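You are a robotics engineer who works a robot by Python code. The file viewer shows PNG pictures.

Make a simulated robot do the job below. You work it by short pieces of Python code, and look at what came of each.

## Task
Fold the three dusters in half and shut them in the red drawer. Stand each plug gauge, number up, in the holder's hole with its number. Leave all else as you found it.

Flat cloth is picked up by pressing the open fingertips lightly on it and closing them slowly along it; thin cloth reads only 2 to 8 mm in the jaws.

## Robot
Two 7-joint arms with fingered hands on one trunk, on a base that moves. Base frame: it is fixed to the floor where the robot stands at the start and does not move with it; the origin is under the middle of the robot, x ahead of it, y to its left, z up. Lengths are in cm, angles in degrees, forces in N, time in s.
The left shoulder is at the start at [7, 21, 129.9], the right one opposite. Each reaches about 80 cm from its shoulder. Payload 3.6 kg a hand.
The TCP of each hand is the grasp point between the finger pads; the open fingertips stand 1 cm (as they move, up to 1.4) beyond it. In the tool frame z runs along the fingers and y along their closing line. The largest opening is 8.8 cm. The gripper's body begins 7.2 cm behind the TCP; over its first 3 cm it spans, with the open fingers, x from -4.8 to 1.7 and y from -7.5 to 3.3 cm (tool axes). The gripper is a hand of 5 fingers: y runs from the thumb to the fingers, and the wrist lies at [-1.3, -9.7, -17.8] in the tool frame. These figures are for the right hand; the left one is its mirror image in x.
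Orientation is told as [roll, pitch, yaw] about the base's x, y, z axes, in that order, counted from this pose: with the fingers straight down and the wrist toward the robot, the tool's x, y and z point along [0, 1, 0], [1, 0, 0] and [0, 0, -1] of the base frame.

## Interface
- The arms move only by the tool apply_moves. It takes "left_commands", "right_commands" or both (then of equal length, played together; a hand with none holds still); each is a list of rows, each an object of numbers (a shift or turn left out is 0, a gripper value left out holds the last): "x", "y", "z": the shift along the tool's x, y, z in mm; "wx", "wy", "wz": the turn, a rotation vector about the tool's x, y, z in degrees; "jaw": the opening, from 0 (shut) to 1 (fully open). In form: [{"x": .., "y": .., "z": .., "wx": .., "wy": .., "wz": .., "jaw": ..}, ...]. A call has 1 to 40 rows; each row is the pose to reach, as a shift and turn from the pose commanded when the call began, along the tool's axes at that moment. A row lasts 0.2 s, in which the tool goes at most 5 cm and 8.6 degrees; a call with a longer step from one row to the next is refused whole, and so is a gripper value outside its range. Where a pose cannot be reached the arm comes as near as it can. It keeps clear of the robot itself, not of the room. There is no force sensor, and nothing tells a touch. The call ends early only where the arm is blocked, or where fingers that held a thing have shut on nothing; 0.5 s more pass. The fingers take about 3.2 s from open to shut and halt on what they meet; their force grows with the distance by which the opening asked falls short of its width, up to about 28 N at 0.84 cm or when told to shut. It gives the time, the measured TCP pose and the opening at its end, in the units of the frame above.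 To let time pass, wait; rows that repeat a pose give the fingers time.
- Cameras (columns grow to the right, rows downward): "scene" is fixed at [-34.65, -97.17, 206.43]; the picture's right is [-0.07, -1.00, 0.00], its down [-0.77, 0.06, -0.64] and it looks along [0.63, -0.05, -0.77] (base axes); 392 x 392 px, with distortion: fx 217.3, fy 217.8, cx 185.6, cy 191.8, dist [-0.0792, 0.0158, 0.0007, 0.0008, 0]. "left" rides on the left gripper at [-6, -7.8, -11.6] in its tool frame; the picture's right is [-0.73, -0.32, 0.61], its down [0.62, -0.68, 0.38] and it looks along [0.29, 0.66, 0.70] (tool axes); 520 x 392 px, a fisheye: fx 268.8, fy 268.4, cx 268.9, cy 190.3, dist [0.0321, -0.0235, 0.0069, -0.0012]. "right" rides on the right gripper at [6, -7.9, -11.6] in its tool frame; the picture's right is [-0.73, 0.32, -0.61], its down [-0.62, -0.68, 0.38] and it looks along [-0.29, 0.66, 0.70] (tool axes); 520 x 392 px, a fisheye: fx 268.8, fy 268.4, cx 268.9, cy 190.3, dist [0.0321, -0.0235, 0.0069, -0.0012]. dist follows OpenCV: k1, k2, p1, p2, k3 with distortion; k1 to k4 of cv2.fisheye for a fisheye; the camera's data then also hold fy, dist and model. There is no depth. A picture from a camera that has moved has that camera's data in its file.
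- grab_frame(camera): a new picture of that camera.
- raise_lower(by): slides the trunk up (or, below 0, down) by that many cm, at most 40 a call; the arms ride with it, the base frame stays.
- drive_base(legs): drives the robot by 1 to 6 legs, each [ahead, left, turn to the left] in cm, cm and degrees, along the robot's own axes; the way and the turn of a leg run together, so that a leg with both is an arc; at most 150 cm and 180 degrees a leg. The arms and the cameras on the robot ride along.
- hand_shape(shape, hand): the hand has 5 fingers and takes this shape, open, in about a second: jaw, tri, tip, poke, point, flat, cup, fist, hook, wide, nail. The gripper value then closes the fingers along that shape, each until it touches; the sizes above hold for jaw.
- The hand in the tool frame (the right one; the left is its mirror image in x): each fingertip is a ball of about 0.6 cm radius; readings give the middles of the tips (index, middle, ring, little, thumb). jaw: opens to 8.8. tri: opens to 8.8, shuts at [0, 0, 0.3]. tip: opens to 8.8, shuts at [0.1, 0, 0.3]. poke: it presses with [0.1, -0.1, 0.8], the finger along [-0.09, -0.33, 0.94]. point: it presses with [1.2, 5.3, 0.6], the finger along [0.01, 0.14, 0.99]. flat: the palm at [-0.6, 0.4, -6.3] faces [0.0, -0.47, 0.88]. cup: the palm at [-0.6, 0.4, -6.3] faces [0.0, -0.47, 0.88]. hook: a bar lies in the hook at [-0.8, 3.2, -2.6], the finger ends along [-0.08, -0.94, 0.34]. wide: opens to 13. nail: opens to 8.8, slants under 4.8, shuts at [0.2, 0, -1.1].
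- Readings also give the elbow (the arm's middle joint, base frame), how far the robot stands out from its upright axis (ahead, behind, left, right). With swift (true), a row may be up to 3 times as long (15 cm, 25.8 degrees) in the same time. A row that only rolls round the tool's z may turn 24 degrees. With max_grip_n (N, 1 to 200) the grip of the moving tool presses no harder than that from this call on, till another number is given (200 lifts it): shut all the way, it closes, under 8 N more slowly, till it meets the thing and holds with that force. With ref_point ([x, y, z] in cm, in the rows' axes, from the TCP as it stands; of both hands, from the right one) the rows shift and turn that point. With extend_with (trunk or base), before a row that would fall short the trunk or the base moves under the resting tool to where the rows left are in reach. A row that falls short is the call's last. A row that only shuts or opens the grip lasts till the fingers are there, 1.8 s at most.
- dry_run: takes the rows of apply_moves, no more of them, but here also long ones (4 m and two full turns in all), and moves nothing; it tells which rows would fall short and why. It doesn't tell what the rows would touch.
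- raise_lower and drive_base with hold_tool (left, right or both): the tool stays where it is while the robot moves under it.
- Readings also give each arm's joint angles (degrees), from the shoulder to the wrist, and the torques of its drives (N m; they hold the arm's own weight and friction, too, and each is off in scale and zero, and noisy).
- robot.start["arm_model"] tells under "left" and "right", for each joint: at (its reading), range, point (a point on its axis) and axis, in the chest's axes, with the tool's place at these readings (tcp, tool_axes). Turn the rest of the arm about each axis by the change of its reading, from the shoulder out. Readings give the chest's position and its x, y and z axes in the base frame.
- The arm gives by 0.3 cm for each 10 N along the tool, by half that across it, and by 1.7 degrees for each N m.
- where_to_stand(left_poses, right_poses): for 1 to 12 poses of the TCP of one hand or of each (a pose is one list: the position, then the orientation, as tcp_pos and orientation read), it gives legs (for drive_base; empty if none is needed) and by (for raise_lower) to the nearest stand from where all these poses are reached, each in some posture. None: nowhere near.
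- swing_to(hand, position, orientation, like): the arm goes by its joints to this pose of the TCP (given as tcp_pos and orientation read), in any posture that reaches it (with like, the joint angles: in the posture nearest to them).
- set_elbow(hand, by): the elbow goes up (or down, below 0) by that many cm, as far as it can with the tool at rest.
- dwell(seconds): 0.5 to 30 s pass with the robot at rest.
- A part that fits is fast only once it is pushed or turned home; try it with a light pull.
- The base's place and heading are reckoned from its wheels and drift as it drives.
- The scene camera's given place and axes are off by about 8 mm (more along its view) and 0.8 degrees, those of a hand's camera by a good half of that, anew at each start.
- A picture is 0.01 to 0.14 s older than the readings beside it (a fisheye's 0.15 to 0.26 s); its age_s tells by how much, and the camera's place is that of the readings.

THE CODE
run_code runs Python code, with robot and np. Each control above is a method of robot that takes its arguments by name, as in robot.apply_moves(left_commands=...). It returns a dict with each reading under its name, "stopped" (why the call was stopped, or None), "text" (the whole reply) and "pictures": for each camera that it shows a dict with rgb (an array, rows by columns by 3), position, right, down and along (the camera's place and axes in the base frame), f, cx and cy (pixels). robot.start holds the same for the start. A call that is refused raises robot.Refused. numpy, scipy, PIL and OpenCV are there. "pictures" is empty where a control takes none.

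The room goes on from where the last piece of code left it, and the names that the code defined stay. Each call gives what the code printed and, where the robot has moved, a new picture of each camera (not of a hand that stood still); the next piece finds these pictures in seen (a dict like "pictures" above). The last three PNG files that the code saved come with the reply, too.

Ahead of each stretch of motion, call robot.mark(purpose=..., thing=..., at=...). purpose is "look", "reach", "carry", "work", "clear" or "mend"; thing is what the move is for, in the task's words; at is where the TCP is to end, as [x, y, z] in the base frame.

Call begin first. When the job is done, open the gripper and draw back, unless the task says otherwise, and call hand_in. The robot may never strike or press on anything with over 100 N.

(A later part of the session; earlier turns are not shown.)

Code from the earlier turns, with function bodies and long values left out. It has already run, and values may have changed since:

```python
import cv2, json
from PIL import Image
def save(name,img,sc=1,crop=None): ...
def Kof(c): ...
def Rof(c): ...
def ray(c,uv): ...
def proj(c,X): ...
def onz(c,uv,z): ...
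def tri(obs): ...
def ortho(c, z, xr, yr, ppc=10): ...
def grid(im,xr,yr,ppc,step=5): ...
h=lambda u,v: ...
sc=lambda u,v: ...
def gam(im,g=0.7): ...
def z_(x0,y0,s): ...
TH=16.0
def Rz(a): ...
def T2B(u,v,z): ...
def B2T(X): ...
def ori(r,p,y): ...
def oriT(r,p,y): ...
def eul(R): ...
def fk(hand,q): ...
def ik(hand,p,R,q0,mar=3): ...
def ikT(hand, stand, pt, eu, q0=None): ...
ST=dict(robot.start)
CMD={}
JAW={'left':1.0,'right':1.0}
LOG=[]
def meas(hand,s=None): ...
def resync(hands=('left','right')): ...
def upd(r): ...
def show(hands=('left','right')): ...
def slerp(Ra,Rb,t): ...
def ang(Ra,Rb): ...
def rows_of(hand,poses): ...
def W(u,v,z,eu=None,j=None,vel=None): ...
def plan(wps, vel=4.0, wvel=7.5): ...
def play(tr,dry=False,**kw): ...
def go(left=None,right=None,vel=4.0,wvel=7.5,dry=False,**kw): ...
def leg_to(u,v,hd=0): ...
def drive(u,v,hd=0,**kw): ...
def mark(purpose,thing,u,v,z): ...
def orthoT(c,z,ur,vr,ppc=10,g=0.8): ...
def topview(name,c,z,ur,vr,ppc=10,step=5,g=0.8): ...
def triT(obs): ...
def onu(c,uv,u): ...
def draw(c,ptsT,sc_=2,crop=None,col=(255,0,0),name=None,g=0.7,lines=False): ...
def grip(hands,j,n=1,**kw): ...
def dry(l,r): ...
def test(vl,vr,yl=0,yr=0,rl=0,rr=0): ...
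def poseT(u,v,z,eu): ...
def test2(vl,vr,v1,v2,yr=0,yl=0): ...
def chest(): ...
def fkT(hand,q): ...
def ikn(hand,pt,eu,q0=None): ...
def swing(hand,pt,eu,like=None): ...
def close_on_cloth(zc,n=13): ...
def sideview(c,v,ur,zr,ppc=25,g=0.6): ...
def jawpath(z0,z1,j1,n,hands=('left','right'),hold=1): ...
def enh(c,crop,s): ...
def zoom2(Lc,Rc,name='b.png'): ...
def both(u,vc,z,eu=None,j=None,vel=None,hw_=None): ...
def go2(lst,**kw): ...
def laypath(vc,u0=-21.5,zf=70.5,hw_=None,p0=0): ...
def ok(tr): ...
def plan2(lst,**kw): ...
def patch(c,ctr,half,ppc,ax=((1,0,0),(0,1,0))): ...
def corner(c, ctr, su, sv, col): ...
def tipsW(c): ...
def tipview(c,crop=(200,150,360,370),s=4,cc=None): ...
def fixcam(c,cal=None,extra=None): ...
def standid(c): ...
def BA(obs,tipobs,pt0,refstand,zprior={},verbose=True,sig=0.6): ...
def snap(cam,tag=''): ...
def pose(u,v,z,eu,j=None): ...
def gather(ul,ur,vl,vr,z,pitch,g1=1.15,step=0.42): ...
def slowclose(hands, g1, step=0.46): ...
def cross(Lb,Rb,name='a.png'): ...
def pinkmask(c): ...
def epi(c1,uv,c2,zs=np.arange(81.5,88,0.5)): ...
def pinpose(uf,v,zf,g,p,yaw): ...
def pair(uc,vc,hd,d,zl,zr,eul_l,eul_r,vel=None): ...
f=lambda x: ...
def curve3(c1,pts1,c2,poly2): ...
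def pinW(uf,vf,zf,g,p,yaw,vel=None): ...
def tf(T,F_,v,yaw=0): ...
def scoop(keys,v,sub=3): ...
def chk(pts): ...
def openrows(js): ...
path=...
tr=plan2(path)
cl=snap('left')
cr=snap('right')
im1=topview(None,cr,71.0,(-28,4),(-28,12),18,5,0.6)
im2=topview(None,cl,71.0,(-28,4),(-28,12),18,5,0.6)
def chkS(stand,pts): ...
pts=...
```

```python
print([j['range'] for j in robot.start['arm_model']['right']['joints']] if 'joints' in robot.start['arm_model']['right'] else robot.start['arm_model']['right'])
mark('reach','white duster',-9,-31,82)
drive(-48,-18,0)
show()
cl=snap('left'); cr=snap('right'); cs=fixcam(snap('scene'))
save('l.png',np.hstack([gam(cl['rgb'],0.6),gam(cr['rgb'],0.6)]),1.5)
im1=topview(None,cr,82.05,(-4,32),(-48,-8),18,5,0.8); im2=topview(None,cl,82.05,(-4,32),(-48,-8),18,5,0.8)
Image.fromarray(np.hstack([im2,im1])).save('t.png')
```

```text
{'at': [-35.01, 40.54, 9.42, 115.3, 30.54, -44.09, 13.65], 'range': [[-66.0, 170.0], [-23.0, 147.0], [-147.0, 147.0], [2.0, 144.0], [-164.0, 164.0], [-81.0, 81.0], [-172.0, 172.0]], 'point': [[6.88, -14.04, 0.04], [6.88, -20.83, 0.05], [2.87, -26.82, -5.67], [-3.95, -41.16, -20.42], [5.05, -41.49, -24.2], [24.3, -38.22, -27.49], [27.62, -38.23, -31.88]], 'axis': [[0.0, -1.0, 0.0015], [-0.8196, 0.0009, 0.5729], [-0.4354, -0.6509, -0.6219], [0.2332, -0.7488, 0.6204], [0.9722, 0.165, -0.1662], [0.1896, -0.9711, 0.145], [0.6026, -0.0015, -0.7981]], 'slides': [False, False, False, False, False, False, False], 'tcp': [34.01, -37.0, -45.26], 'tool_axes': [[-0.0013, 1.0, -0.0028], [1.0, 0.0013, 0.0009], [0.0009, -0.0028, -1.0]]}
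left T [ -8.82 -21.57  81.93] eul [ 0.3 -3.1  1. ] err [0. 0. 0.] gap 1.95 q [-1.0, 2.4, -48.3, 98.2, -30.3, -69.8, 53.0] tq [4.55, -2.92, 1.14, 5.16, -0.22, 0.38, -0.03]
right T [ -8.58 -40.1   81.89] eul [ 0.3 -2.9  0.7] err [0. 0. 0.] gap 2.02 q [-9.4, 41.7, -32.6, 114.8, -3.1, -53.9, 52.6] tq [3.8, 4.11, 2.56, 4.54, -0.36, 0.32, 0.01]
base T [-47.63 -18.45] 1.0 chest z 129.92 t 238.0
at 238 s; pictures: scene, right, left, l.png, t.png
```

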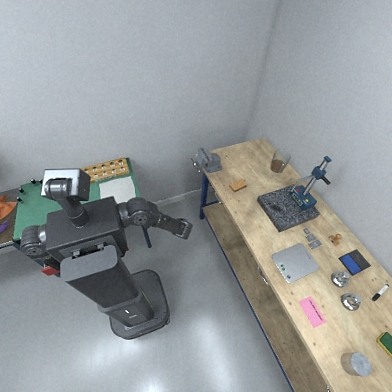

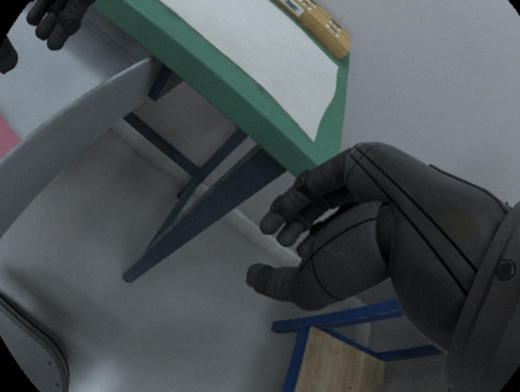

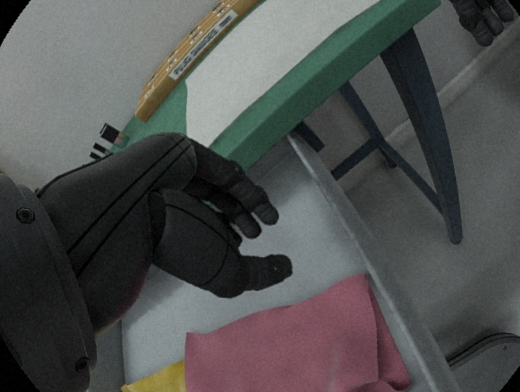

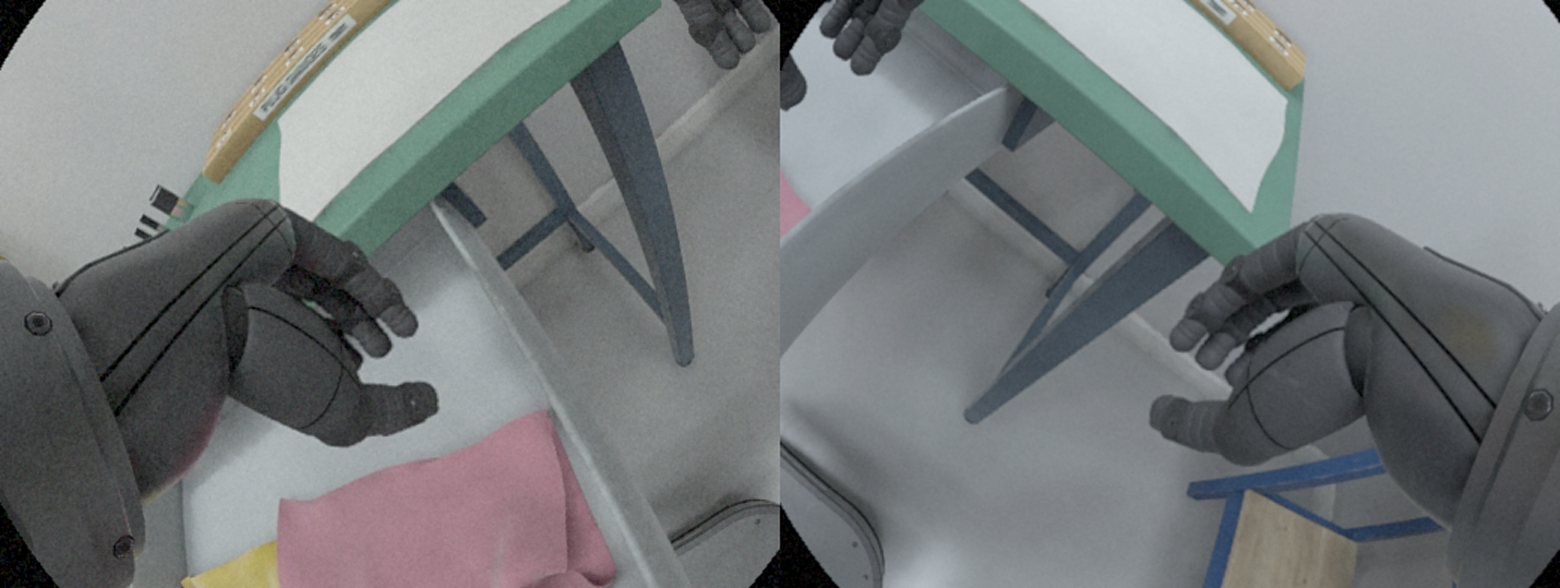

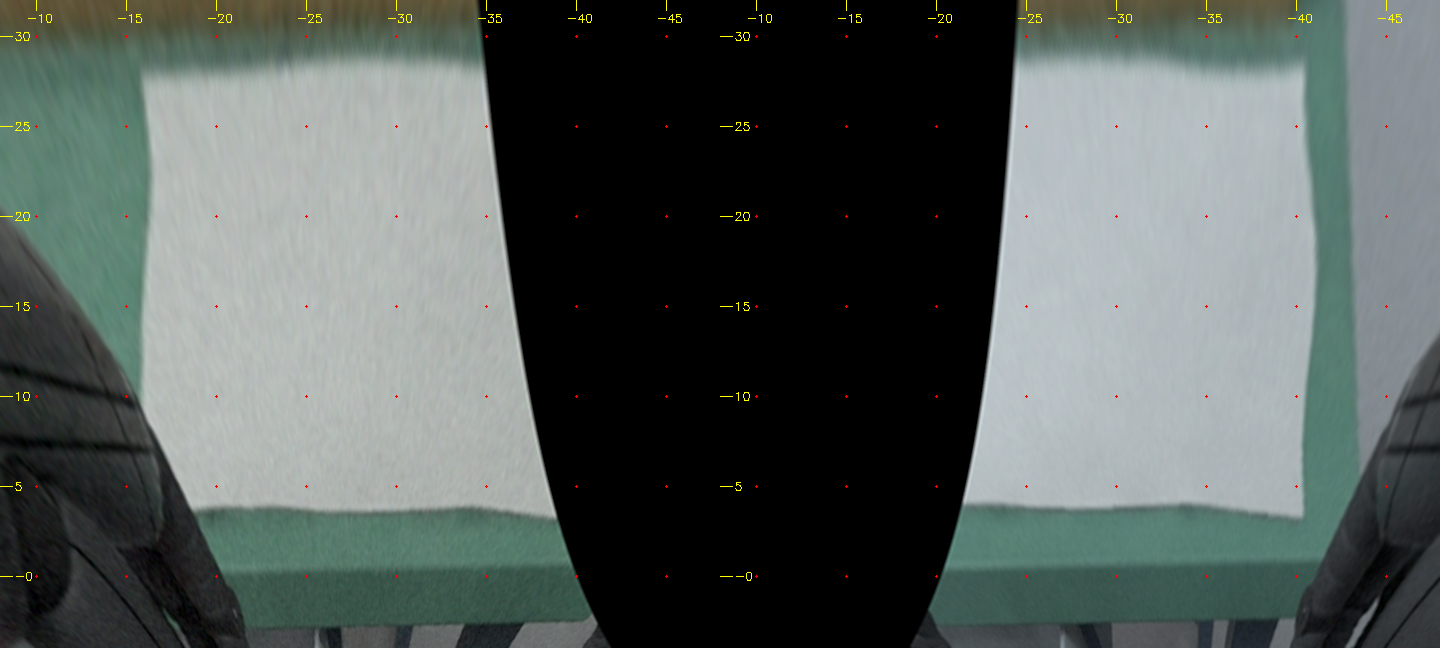

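```python
vl,vr=-18.6,-37.4
def pin2(uf,zf,g,p,vel=None,du=0.2): return (pinW(uf,vl,zf,g,p,0,vel),pinW(uf+du,vr,zf,g,p,0,vel))
mark('reach','white duster',3,-28,81.2)
path=[pin2(-4,86,4,-10,3),pin2(4,86,7,-18,3),pin2(7.2,84,7.8,-20,1.6),pin2(7.2,82.4,7.8,-20,0.7)]
tr=plan2(path)
if ok(tr): play(tr)
show(); print(ST['left_fingertips'],ST['right_fingertips'])
cl=snap('left'); cr=snap('right')
for c in (cl,cr): print(B2T(tipsW(c)).round(2))
save('l.png',np.hstack([gam(cl['rgb'],0.8),gam(cr['rgb'],0.8)]),1.5)
```

```text
14 every row is in reach
left T [  2.84 -18.51  81.36] eul [ -0.1 -20.4   0.1] err [-0.03  0.09  0.22] gap 7.94 q [9.0, 3.0, -44.8, 81.1, -41.2, -48.9, 64.6] tq [6.79, -3.35, 1.37, 3.47, -0.03, 0.16, 0.02]
right T [  3.   -37.26  81.35] eul [ -0.2 -20.3   0.1] err [-0.07  0.14  0.21] gap 7.78 q [1.1, 27.0, -32.0, 94.2, -22.6, -37.3, 57.7] tq [4.32, 2.82, 2.21, 2.91, -0.03, 0.08, 0.05]
base T [-47.63 -18.49] 0.9 chest z 129.91 t 241.4
[[-0.48, 4.42, 0.29], [0.89, 4.63, 0.3], [2.33, 4.45, 0.03], [3.53, 4.25, -1.29], [-0.06, -4.51, 0.3]] [[0.48, 4.6, 0.24], [-0.94, 4.6, 0.31], [-2.27, 4.54, 0.08], [-3.65, 4.29, -1.3], [0.0, -4.52, 0.23]]
[[  7.08 -18.98  82.63]
 [  7.28 -17.61  82.69]
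 [  7.02 -16.17  82.88]
 [  6.37 -14.97  84.04]
 [ -1.28 -18.58  79.51]]
[[  7.39 -36.77  82.72]
 [  7.42 -38.19  82.66]
 [  7.28 -39.52  82.86]
 [  6.57 -40.9   84.07]
 [ -1.16 -37.27  79.57]]
at 241 s; pictures: scene, right, left, l.png
```

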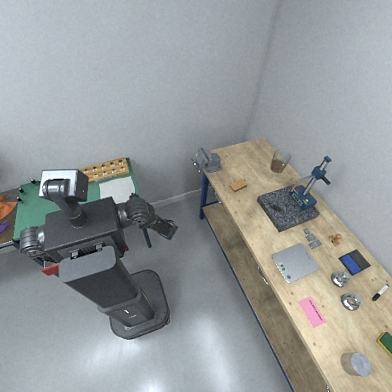

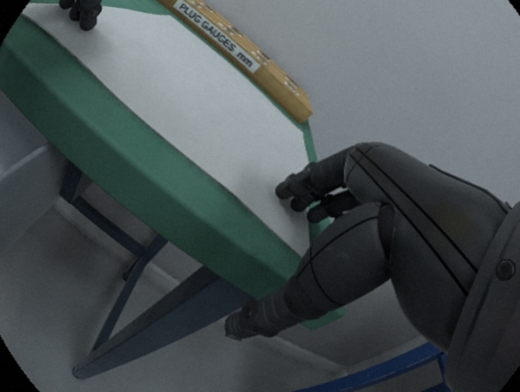

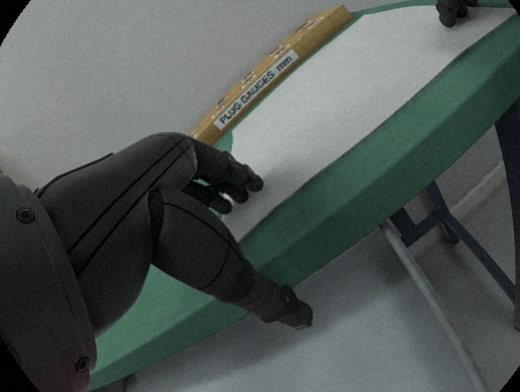

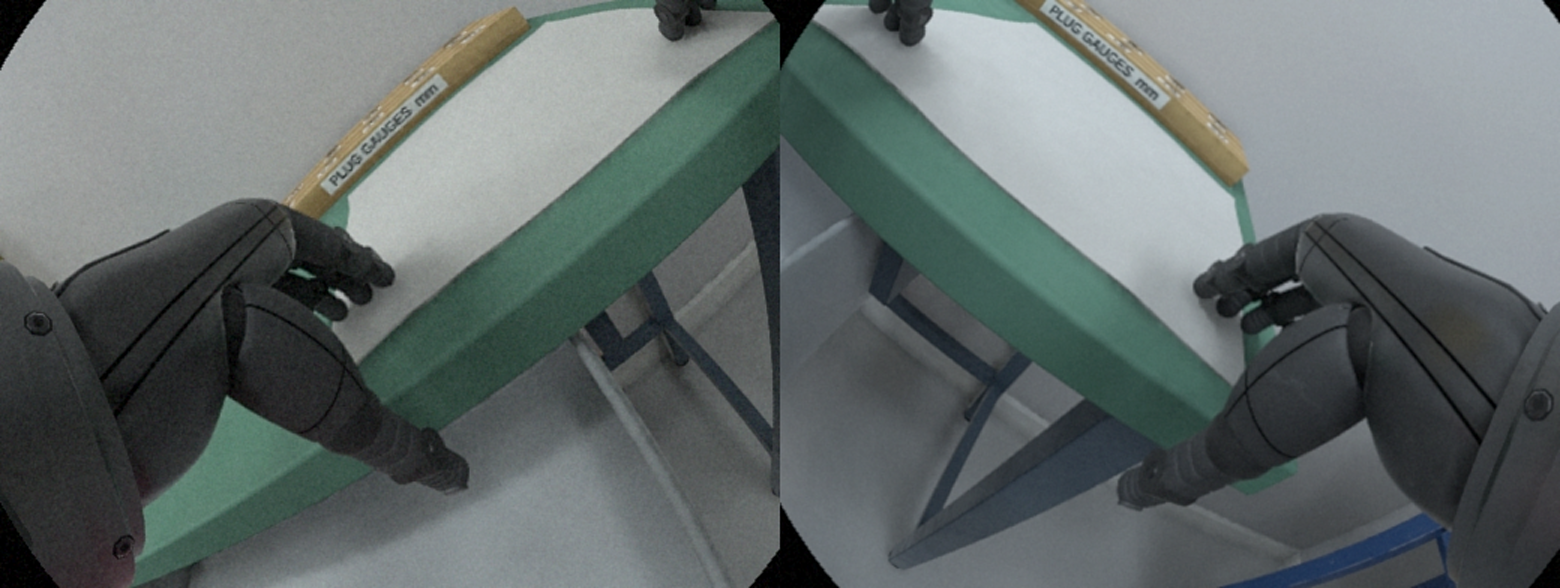

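```python
mark('work','white duster',-1.7,-28,80.3)
rows={'left':[],'right':[]}
N=9
for i in range(N):
    t=(i+1)/N; t=0.5*t+0.5*(3*t*t-2*t**3)
    for h,v,du in(('left',vl,0),('right',vr,0.25)):
        rows[h].append(pinpose(7.2+(1.45-7.2)*t+du,v,82.42,7.8+(6.6-7.8)*t,-20-14*t,0))
if ok(rows): play(rows)
show()
cl=snap('left'); cr=snap('right')
for c in (cl,cr): print(B2T(tipsW(c)).round(2))
save('l.png',gam(cl['rgb'],0.8),2);save('r.png',gam(cr['rgb'],0.8),2)
```

```text
9 every row is in reach
left T [ -1.92 -18.49  80.53] eul [ -0.3 -34.1   0.2] err [0.03 0.11 0.04] gap 6.75 q [-0.2, 5.3, -48.7, 81.2, -72.7, -46.0, 90.1] tq [3.9, -2.6, 0.37, 3.99, -0.23, 0.11, 0.0]
right T [ -1.68 -37.25  80.57] eul [ -0.3 -33.9   0.4] err [0.02 0.15 0.08] gap 6.66 q [-16.6, 13.0, -14.6, 94.4, -65.3, -16.0, 77.8] tq [0.71, 1.17, 1.14, 4.11, -0.15, 0.16, -0.03]
base T [-47.63 -18.49] 0.9 chest z 129.9 t 243.9
[[  1.59 -18.95  82.51]
 [  1.54 -17.49  82.53]
 [  1.37 -16.24  82.8 ]
 [  0.6  -14.85  83.69]
 [ -5.04 -18.5   77.97]]
[[  1.73 -36.79  82.51]
 [  1.76 -38.17  82.61]
 [  1.69 -39.54  82.79]
 [  0.99 -40.8   83.72]
 [ -4.74 -37.22  78.14]]
at 244 s; pictures: scene, right, left, l.png, r.png
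```

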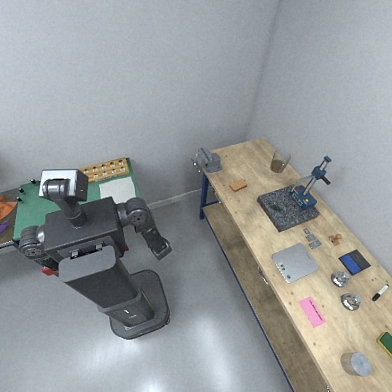

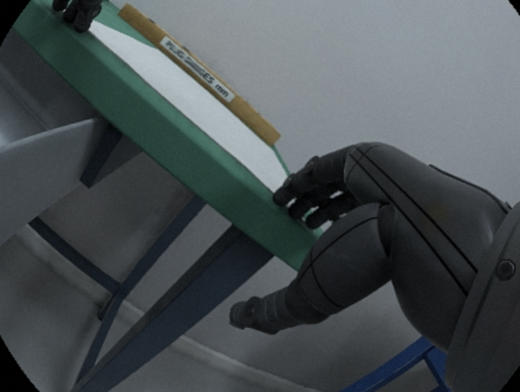

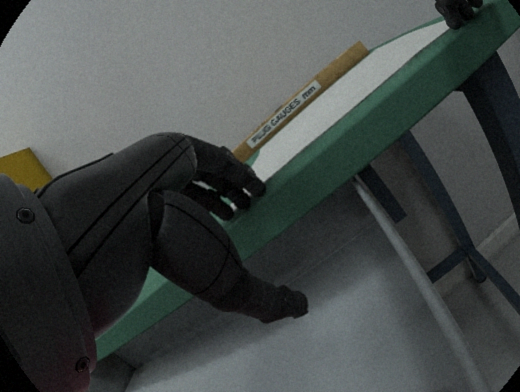

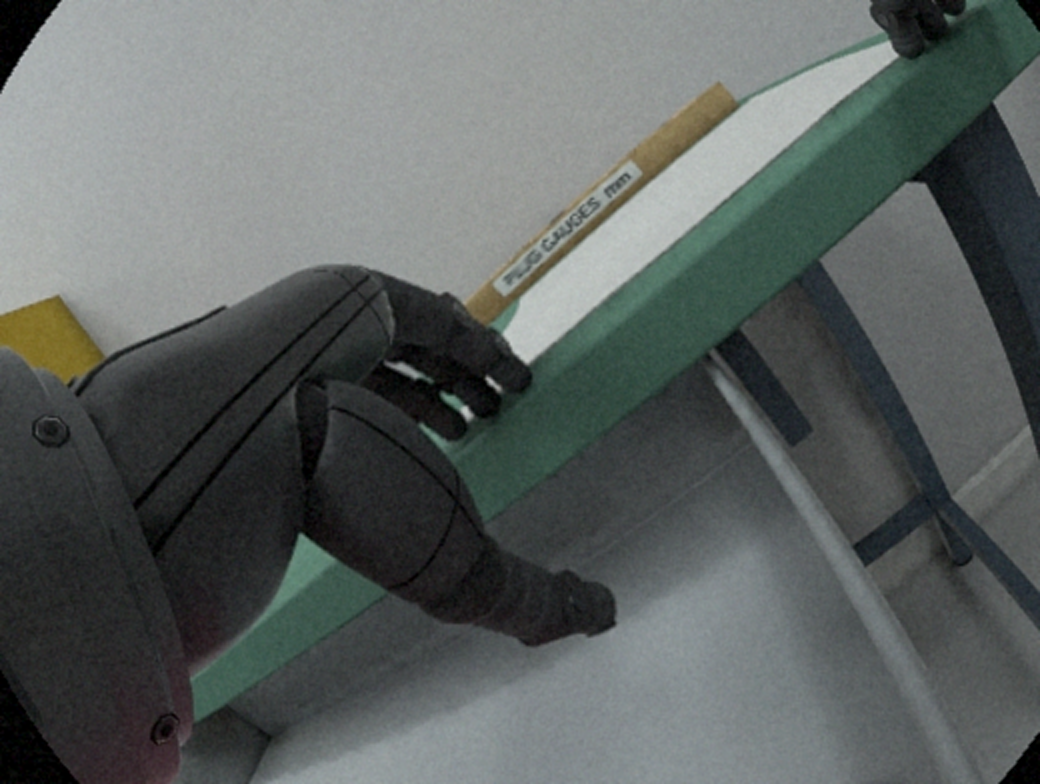

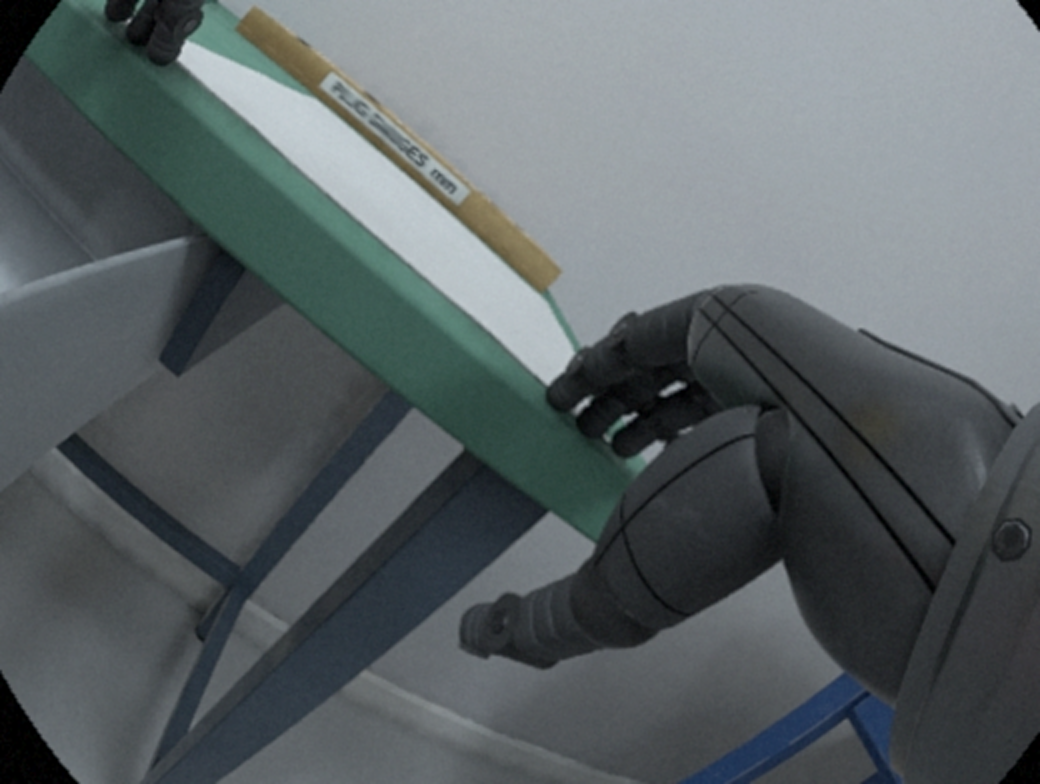

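```python
print(type(LOG),len(LOG))
for i,c in enumerate(LOG):
    try:
        if c.get('cam')=='scene': continue
        p,R=c['tcp']; print(i,c.get('cam'),c.get('tag'),B2T(p).round(2),eul(Rz(-TH)@R).round(0),round(float(c['tips'][1][1]-c['tips'][4][1]-1.2),2),end=' || ' if i%2 else '\n')
    except Exception as e: print(i,list(c.keys()) if isinstance(c,dict) else type(c),e); break
im1=topview(None,cr,82.05,(-4,32),(-48,-8),18,5,0.8); im2=topview(None,cl,82.05,(-4,32),(-48,-8),18,5,0.8)
Image.fromarray(np.hstack([im2,im1])).save('t.png')
```

```text
<class 'list'> 140
0 left start [ 2.59 25.69 88.73] [  0.   0. -16.] 8.84
1 right start [-12.65  -3.48  84.48] [  0.   0. -16.] 8.82 || 2 left stand1 [-6.36 18.53 88.76] [0. 0. 1.] 8.84
3 right stand1 [-12.69 -13.73  84.46] [0. 0. 1.] 8.82 || 4 right pre handle [-5.71  0.66 73.88] [ -0. -55.   0.] 3.95
5 left pre handle [-6.35 18.67 88.75] [0. 0. 1.] 8.84 || 6 left drawer 21 [-6.3  18.61 88.73] [0. 0. 1.] 8.84
7 right drawer 21 [-22.87   0.22  71.5 ] [ -0. -55.   1.] -1.05 || 9 left drawer 29 [-6.18 18.65 88.69] [0. 0. 1.] 8.84 || 10 right drawer 29 [-30.31   0.23  71.45] [ -0. -51.   0.] -0.74
12 right over drawer [-15.06   5.21  94.02] [ -0. -56.   0.] 5.93
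13 left yellow hover [12.01 38.95 92.02] [-0.  0. -0.] 6.12 || 14 right yellow hover [12.   20.39 91.99] [ 0.  0. -0.] 5.93
15 left yellow hover [12.   38.98 92.03] [-0.  0. -0.] 6.12 || 16 right yellow touch [14.92 19.36 83.02] [ 0. -0. -0.] 5.93
17 left yellow touch [14.87 38.24 83.04] [-0. -0. -0.] 6.12 || 18 right yellow pinch [15.08 19.26 83.01] [ 0. -0.  0.] -3.52
19 left yellow pinch [14.94 38.2  83.02] [-0.  0. -0.] -1.34 || 20 right yellow lifted [15.25 19.36 87.  ] [-0.  0. -0.] -2.99
21 left yellow lifted [15.14 38.12 86.94] [-0.  0. -0.] -1.06 || 22 right  [13.31 19.32 83.06] [ 0. -0. -0.] 3.61
23 left  [13.95 38.16 83.09] [-0. -0. -0.] 3.64 || 24 right  [13.52 19.35 82.97] [-0. -1.  0.] 8.82
25 left  [14.14 38.12 82.97] [-0. -1. -0.] 8.39 || 26 right  [14.63 19.33 83.08] [-0.  0. -0.] 3.74
27 left  [15.12 38.1  83.06] [-0. -0. -0.] 3.52 || 28 right  [14.62 19.28 83.01] [-0.  0. -0.] -0.15
29 left  [15.17 38.11 83.02] [-0. -0. -0.] -0.03 || 30 right  [14.66 19.29 83.07] [-0.  0. -0.] 0.01
31 left  [15.13 38.13 83.05] [-0. -0. -0.] 0.03 || 32 right  [14.63 19.32 85.51] [-0.  0. -0.] 0.14
33 left  [15.07 38.12 85.44] [-0. -0. -0.] 0.23 || 34 right y hang [11.04 19.51 97.03] [-0. -8.  0.] 0.14
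35 left y hang [10.98 38.03 96.9 ] [ 0. -8.  0.] 0.09 || 37 right y over drawer [-17.98   1.21  89.05] [ 0. -2.  0.] 0.14 || 38 left y over drawer [-18.03  19.79  88.89] [-0. -2.  0.] 0.09
39 right y laid [-7.49  1.41 72.72] [ 0.  4. -0.] 0.14 || 40 left y laid [-7.52 19.92 72.48] [0. 4. 0.] 0.09
41 right y relift [-20.78   1.37  83.49] [ 0.  2. -0.] 0.18 || 42 left y relift [-20.77  19.85  83.29] [-0.  2. -0.] 0.09
43 right y laid2 [-10.61   1.41  72.63] [ 0.  4. -0.] 0.18 || 44 left y laid2 [-10.6   19.95  72.41] [-0.  4.  0.] 0.09
45 right y released [-3.95  9.36 89.51] [-0. -2. -0.] 3.88 || 46 left y released [-4.06 28.   89.43] [ 0. -2. -0.] 3.83
47 right stand pink [ -4.68 -11.12  89.54] [ 0. -2. -1.] 3.88 || 48 left stand pink [-4.43  7.56 89.44] [ 0. -2. -1.] 3.83
49 right p touch [15.16 -8.39 83.03] [-0. -0.  0.] 4.74 || 50 left p touch [15.16 10.23 83.06] [-0.  0.  0.] 4.88
51 right  [15.25 -8.35 82.99] [-0. -0.  0.] 0.77 || 52 left  [15.16 10.26 83.06] [-0.  0.  0.] 3.0
53 right  [16.61 -8.46 83.02] [0. 3. 0.] 0.65 || 54 left  [16.3  10.13 83.07] [-0.  3.  0.] 0.69
55 right  [16.79 -8.54 83.02] [-0.  1.  0.] 1.18 || 56 left  [16.32 10.04 83.11] [0. 0. 0.] 2.44
57 right  [16.7  -8.51 83.1 ] [-0.  1.  0.] -0.08 || 58 left  [16.21 10.09 82.96] [-0. -0.  0.] 0.54
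59 right  [16.73 -8.51 83.1 ] [-0.  1.  0.] 0.22 || 60 left  [15.59 10.01 83.02] [-0. -1.  0.] 2.23
61 right  [16.75 -8.52 83.1 ] [-0.  1.  0.] 0.22 || 62 left  [15.69  9.99 83.02] [-0. -1. -0.] -0.44
63 left  [16.39 10.05 83.  ] [ 0. -0. -0.] -0.29 || 64 right  [16.74 -8.5  83.1 ] [-0.  1.  0.] 0.22
65 right  [16.55 -8.51 85.26] [0. 1. 0.] 0.26 || 66 left  [16.41 10.08 85.25] [ 0. -0. -0.] -0.2
67 right p over drawer [-17.58  -9.13  88.  ] [-0. -6. -0.] 0.63 || 68 left p over drawer [-17.49   9.07  87.9 ] [ 0. -6. -0.] 0.52
70 right p heap [ 4.97 -8.98 91.99] [ 0. -3. -0.] 4.1
71 left p heap [ 5.01 12.89 92.98] [-0. -3. -0.] 4.11 || 72 right  [  8.94 -17.02  88.97] [ 0. -0.  0.] 4.1
73 left  [15.19  3.44 83.02] [0. 0. 0.] 3.95 || 74 right  [  8.91 -17.06  89.  ] [ 0. -0.  0.] 4.1
75 left  [16.26  3.62 82.83] [-0.  1. -0.] 0.03 || 76 right  [ 9.57 -3.35 83.2 ] [ 0. -0. 20.] 2.88
77 left  [10.03 18.94 90.93] [-0. -2.  0.] 3.89 || 78 right  [ 9.5  -3.47 83.21] [-0. -3. 20.] 0.01
79 right  [10.23 -3.73 85.52] [-0. -3. 20.] -0.42 || 80 right  [ 21.89 -11.51  88.49] [-0. -3. 20.] 0.17
81 left  [ 3.97 12.91 90.95] [-0. -3.  5.] 3.89 || 82 right  [ 21.92 -11.55  88.47] [-0. -3. 20.] 0.17
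83 left  [ 0.02 -1.1  88.99] [ -0. -10.  10.] 3.89 || 84 left  [ 0.47 -4.54 82.37] [  0. -18.   8.] 3.38
85 left  [ 0.48 -2.43 82.42] [  0. -18.   8.] 3.36 || 86 left  [ 1.57 -3.16 82.94] [-0. -3.  8.] 0.34
87 left  [ 3.   -2.13 86.44] [ 0. -3.  8.] -0.17 || 88 right  [ 21.25 -11.55  88.77] [-0. -3. 20.] 0.17
89 left  [ 9.99  8.5  99.44] [ -0. -10.  -0.] -0.17 || 90 right  [  9.9  -12.62  99.52] [ -0. -12.  -0.] 0.39
93 left  [-3.98  0.77 96.98] [ 0. -4. 12.] -0.17 || 94 right  [ -8.15 -21.07  91.01] [ -0. -10.   0.] 3.66
96 left  [-1.81 17.87 84.47] [ 0. -8.  0.] -0.17
97 right  [-6.11 -8.94 89.48] [ -0. -15.  -0.] 3.66 || 99 right  [ 8.59 -2.57 83.16] [ 0. -3. 60.] 3.61 || 100 left  [-1.85 17.89 84.47] [ 0. -8.  0.] -0.17
101 right  [ 5.63 -1.66 83.17] [ 0. -3. 60.] 3.78 || 102 left  [-1.86 17.88 84.49] [ 0. -8.  0.] -0.17
103 right  [ 6.43 -0.57 83.12] [ 0. -3. 60.] 0.26 || 104 left  [-1.82 17.88 84.46] [ 0. -8.  0.] -0.17
105 right  [ 7.24  0.98 83.12] [-0. -3. 60.] 0.41 || 106 left  [-1.83 17.9  84.46] [ 0. -8.  0.] -0.17
107 left  [ 6.32 17.87 84.56] [ 0. -3.  0.] -0.17 || 108 right  [12.93 -3.49 85.02] [ 0. -3. 35.] -0.14
109 left  [-3.05  9.84 87.43] [ -0. -25.  -0.] 3.97 || 110 right  [12.92 -3.54 85.01] [ 0. -3. 35.] -0.14
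111 left  [-1.75  8.47 80.77] [ -0. -43.  -0.] 5.38 || 112 left  [-0.15  8.69 82.85] [  0. -29.  -0.] -0.48
113 left  [  5.01   4.52 103.9 ] [ -0. -30.  -0.] -0.46 || 114 right  [  4.92 -13.77 103.97] [  0. -30.   0.] -0.4
117 left  [  5.01   4.52 103.9 ] [ -0. -30.  -0.] -0.46 || 118 right  [  4.92 -13.77 103.97] [  0. -30.   0.] -0.4
119 left  [-7.96  0.24 96.95] [ -0. -29.  -0.] -0.46 || 120 right  [ -8.13 -18.06  96.99] [  0. -29.   0.] -0.44
122 left  [-19.52  -0.95  83.45] [  0. -10.  -0.] -0.46
123 right  [-19.66 -19.27  83.51] [  0. -10.   0.] -0.57 || 125 left  [-14.47  -0.62  76.41] [-0.  2.  0.] -0.46 || 126 right  [-14.6  -18.92  76.49] [0. 2. 0.] -0.67
127 left  [-9.15  0.33 72.82] [-0. 10. -6.] -0.46 || 128 right  [-11.25 -17.93  72.54] [ 0. 10. -6.] -0.62
129 left  [-9.17  0.34 72.83] [ 0. 10. -6.] 2.1 || 130 right  [-11.27 -17.97  72.57] [ 0. 10. -6.] 2.01
131 left  [-8.97  0.25 81.93] [ 0. -3.  0.] 2.1 || 132 right  [ -9.11 -18.31  81.92] [ 0. -3. -0.] 2.01
133 left  [ -8.82 -21.57  81.93] [ 0. -3.  1.] 2.1 || 134 right  [ -8.58 -40.1   81.89] [ 0. -3.  1.] 2.01
136 left  [  2.84 -18.51  81.36] [ -0. -20.   0.] 7.94
137 right  [  3.   -37.26  81.35] [ -0. -20.   0.] 7.92 || 138 left  [ -1.92 -18.49  80.53] [ -0. -34.   0.] 6.81
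139 right  [ -1.68 -37.25  80.57] [ -0. -34.   0.] 6.68 ||
at 244 s; pictures: t.png
```

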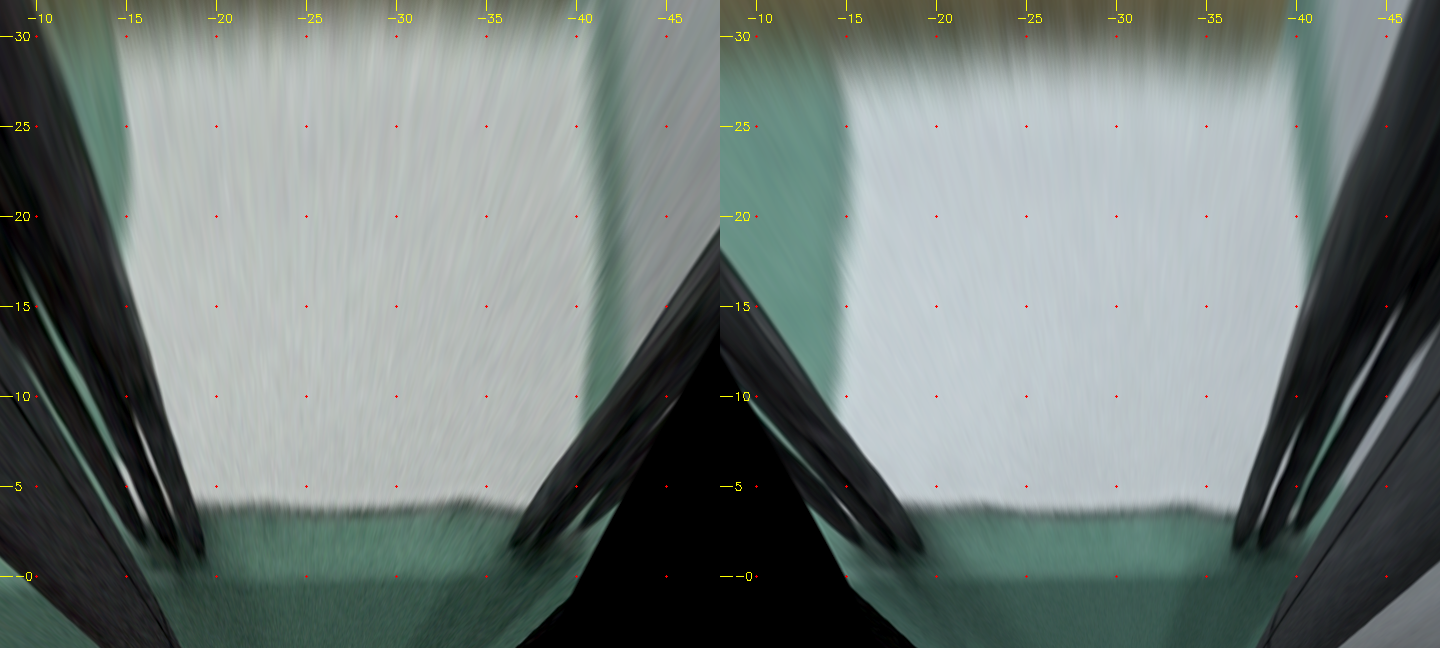

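```python
def tile(ids,name):
    ims=[]
    for i in ids:
        c=LOG[i]; x0=130 if c['cam']=='left' else 150
        im=cv2.resize(gam(c['rgb'],.55)[130:350,x0:x0+240],None,fx=1.6,fy=1.6,interpolation=cv2.INTER_CUBIC); cv2.putText(im,str(i),(5,20),0,0.7,(255,255,255),2); ims.append(im)
    while len(ims)%4: ims.append(ims[-1]*0)
    Image.fromarray(np.vstack([np.hstack(ims[k:k+4]) for k in range(0,len(ims),4)])).save(name)
tile([16,18,22,24,26,28,30,32,17,19,23,25],'a.png'); tile([27,29,31,33,49,51,53,57,50,52,54,58],'b.png')
```

```text
at 244 s; pictures: a.png, b.png
```

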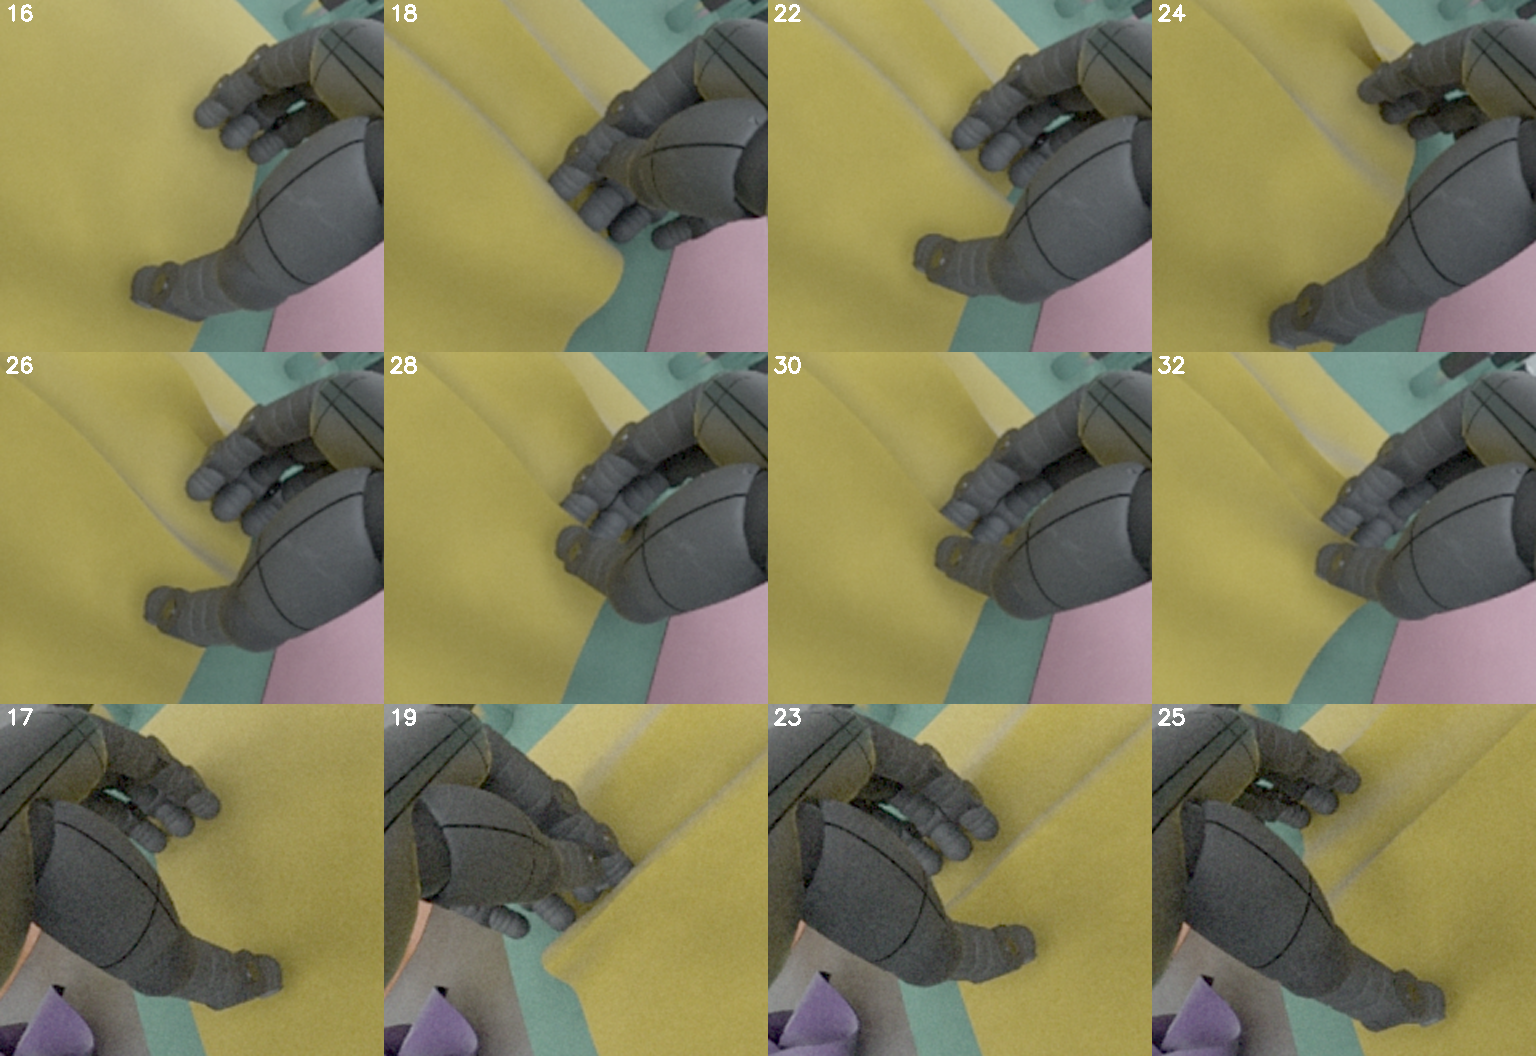

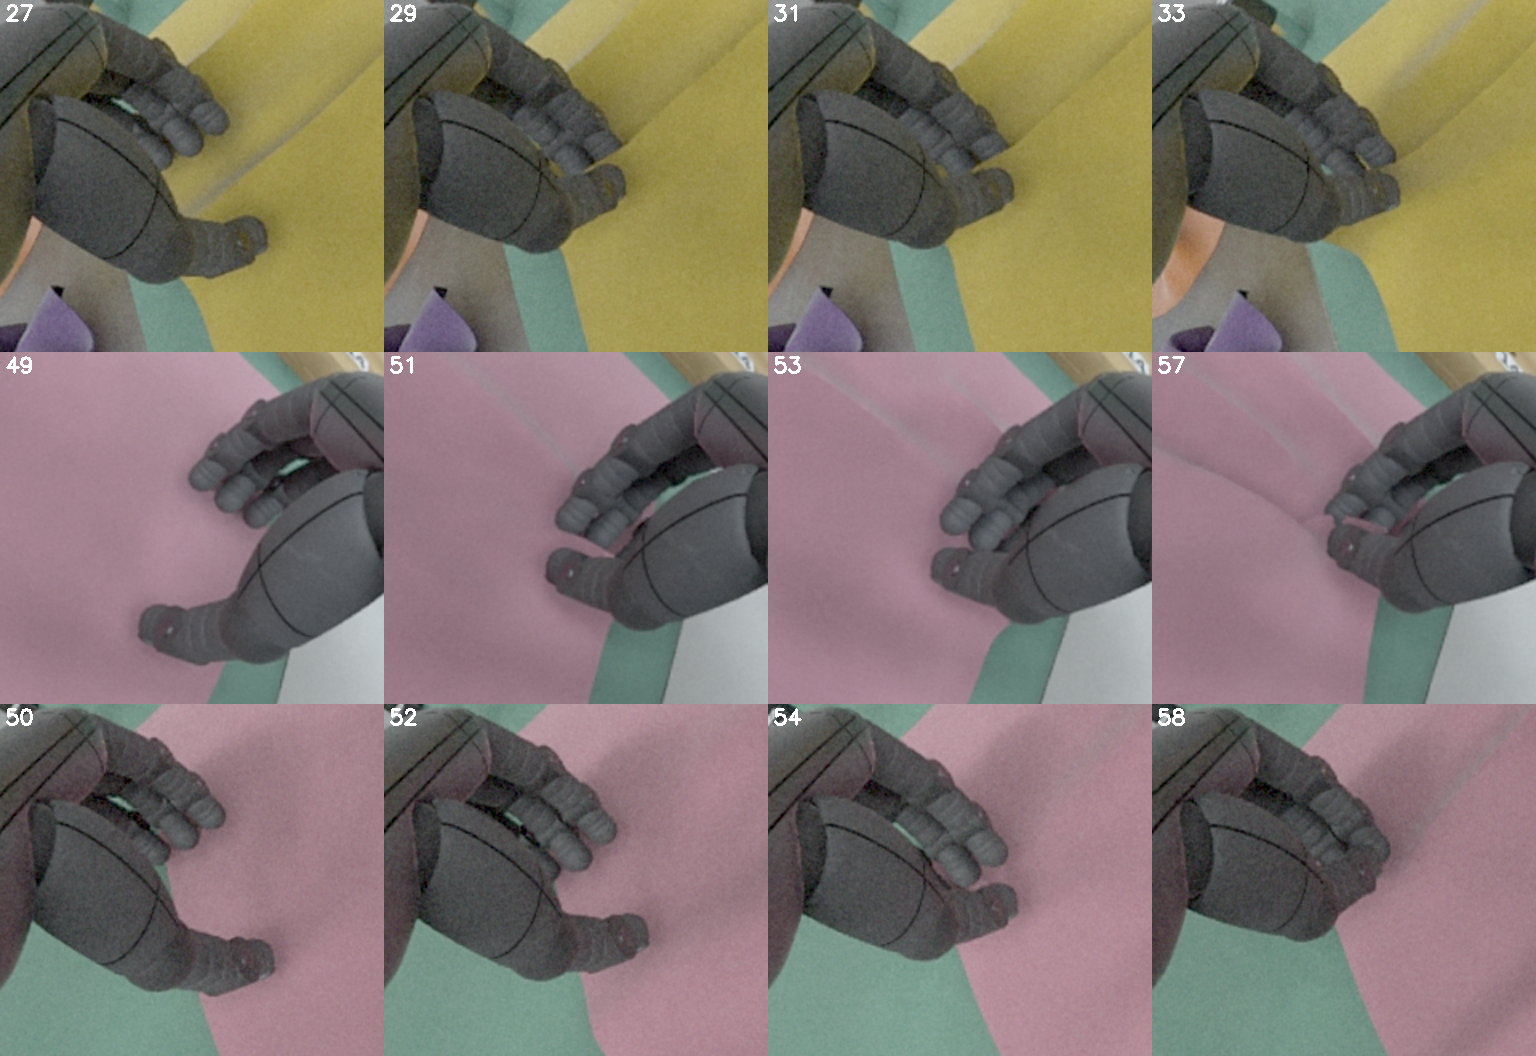

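```python
mark('mend','white duster',6.3,-28,82.6)
vl,vr=-18.4,-37.3
path=[pin2(2.2,85.3,6.3,-19,2.5,0),pin2(7.6,84.8,6,-4,2.5,0),pin2(9.8,83.5,6,-2,1.5,0),pin2(9.8,82.42,6,-2,0.6,0)]
tr=plan2(path)
for h in tr: print(np.array([np.r_[B2T(p+R@np.array([0,-(0.6+4.4*j),0.3]))[[0,2]]] for p,R,j in tr[h]]).round(1).tolist()); break
if ok(tr): play(tr)
show(); print(ST['left_fingertips'],ST['right_fingertips'])
cl=snap('left','w touch'); cr=snap('right','w touch')
for c in (cl,cr): print(B2T(tipsW(c)).round(2))
save('l.png',np.hstack([gam(cl['rgb'],0.8),gam(cr['rgb'],0.8)]),1.5)
```

```text
[[-5.0, 79.3], [-4.9, 81.6], [-3.8, 83.1], [-1.5, 83.8], [0.6, 84.2], [1.9, 83.6], [2.6, 83.0], [2.6, 82.4], [2.6, 82.2]]
9 every row is in reach
left T [  6.16 -18.29  83.08] eul [-0.4 -2.  -0.1] err [-0.03  0.11  0.49] gap 6.02 q [21.3, 0.3, -40.7, 76.0, -12.0, -62.3, 44.7] tq [6.3, -2.09, 1.26, 1.38, 0.16, -0.3, -0.16]
right T [  6.14 -37.1   83.06] eul [-0.2 -1.7  0. ] err [-0.05  0.2   0.47] gap 6.02 q [17.3, 27.7, -36.2, 89.3, 8.8, -56.3, 39.2] tq [5.5, 2.63, 1.27, 1.86, 0.16, -0.16, -0.06]
base T [-47.62 -18.49] 0.9 chest z 129.97 t 246.1
[[-0.48, 3.68, 0.23], [0.95, 3.61, 0.28], [2.33, 3.53, 0.01], [3.61, 3.75, -1.11], [0.03, -3.6, 0.34]] [[0.5, 3.61, 0.32], [-0.83, 3.57, 0.24], [-2.36, 3.75, 0.06], [-3.56, 3.7, -1.1], [0.02, -3.66, 0.37]]
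[[  9.84 -18.77  82.98]
 [  9.78 -17.34  82.92]
 [  9.69 -15.96  83.18]
 [  9.87 -14.67  84.29]
 [  2.57 -18.25  82.61]]
[[  9.76 -36.6   82.85]
 [  9.72 -37.93  82.93]
 [  9.89 -39.46  83.12]
 [  9.81 -40.66  84.28]
 [  2.49 -37.08  82.58]]
at 246 s; pictures: scene, right, left, l.png
```

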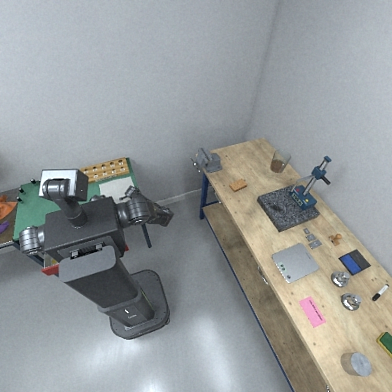

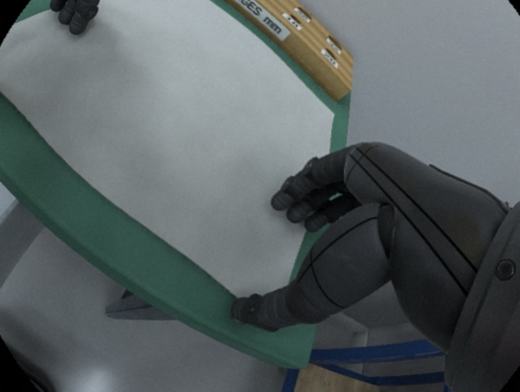

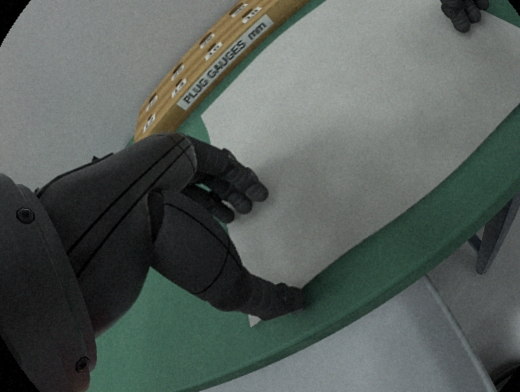

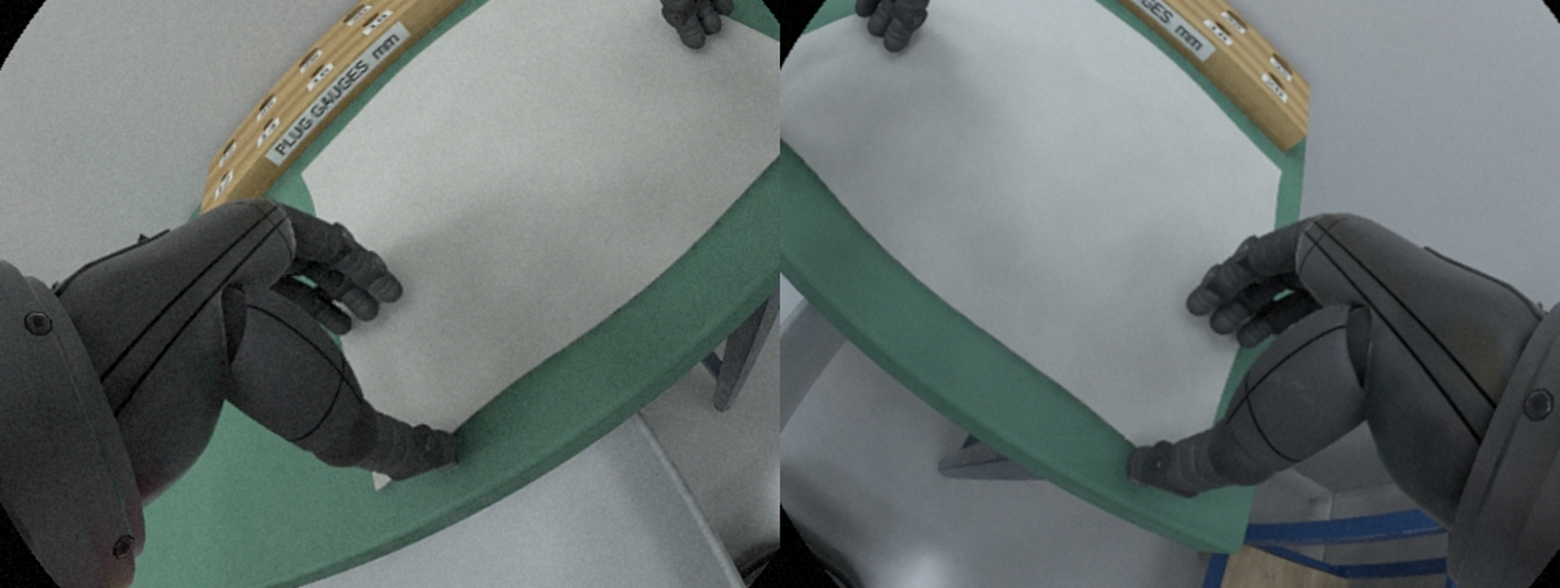

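```python
mark('work','white duster',6.2,-28,82.85)
play({'left':[pose(6.2,vl,82.85,(0,0,0))],'right':[pose(6.2,vr,82.85,(0,0,0))]})
slowclose(['left','right'],3.2,0.35)
show(); print(ST['left_fingertips'],ST['right_fingertips'])
cl=snap('left','w half'); cr=snap('right','w half')
for c in (cl,cr): print(B2T(tipsW(c)).round(2))
save('l.png',np.hstack([gam(cl['rgb'],0.8),gam(cr['rgb'],0.8)]),1.5)
```

```text
left T [  6.24 -18.31  83.08] eul [-0.2 -0.1 -0.1] err [0.04 0.09 0.23] gap 3.36 q [22.2, -0.2, -40.3, 75.5, -10.4, -64.0, 43.5] tq [8.15, -2.77, 1.48, 3.05, 0.18, -0.15, -0.03]
right T [  6.21 -37.13  83.06] eul [-0.2 -0.3 -0. ] err [0.01 0.17 0.21] gap 3.26 q [18.0, 27.7, -36.3, 89.2, 10.2, -57.7, 38.5] tq [6.42, 3.24, 2.74, 3.34, 0.06, -0.09, -0.02]
base T [-47.62 -18.49] 0.9 chest z 129.93 t 252.4
[[-0.52, 2.32, 0.29], [0.94, 2.21, 0.42], [2.33, 2.04, 0.03], [3.53, 2.2, -0.99], [0.03, -2.38, 0.22]] [[0.45, 2.2, 0.26], [-0.94, 2.03, 0.22], [-2.35, 2.25, -0.03], [-3.56, 2.39, -0.98], [0.01, -2.23, 0.22]]
[[  8.55 -18.83  82.8 ]
 [  8.45 -17.37  82.66]
 [  8.28 -15.98  83.05]
 [  8.44 -14.78  84.06]
 [  3.86 -18.27  82.86]]
[[  8.41 -36.68  82.81]
 [  8.24 -38.07  82.85]
 [  8.46 -39.48  83.11]
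 [  8.59 -40.69  84.06]
 [  3.98 -37.12  82.83]]
at 252 s; pictures: scene, right, left, l.png
```

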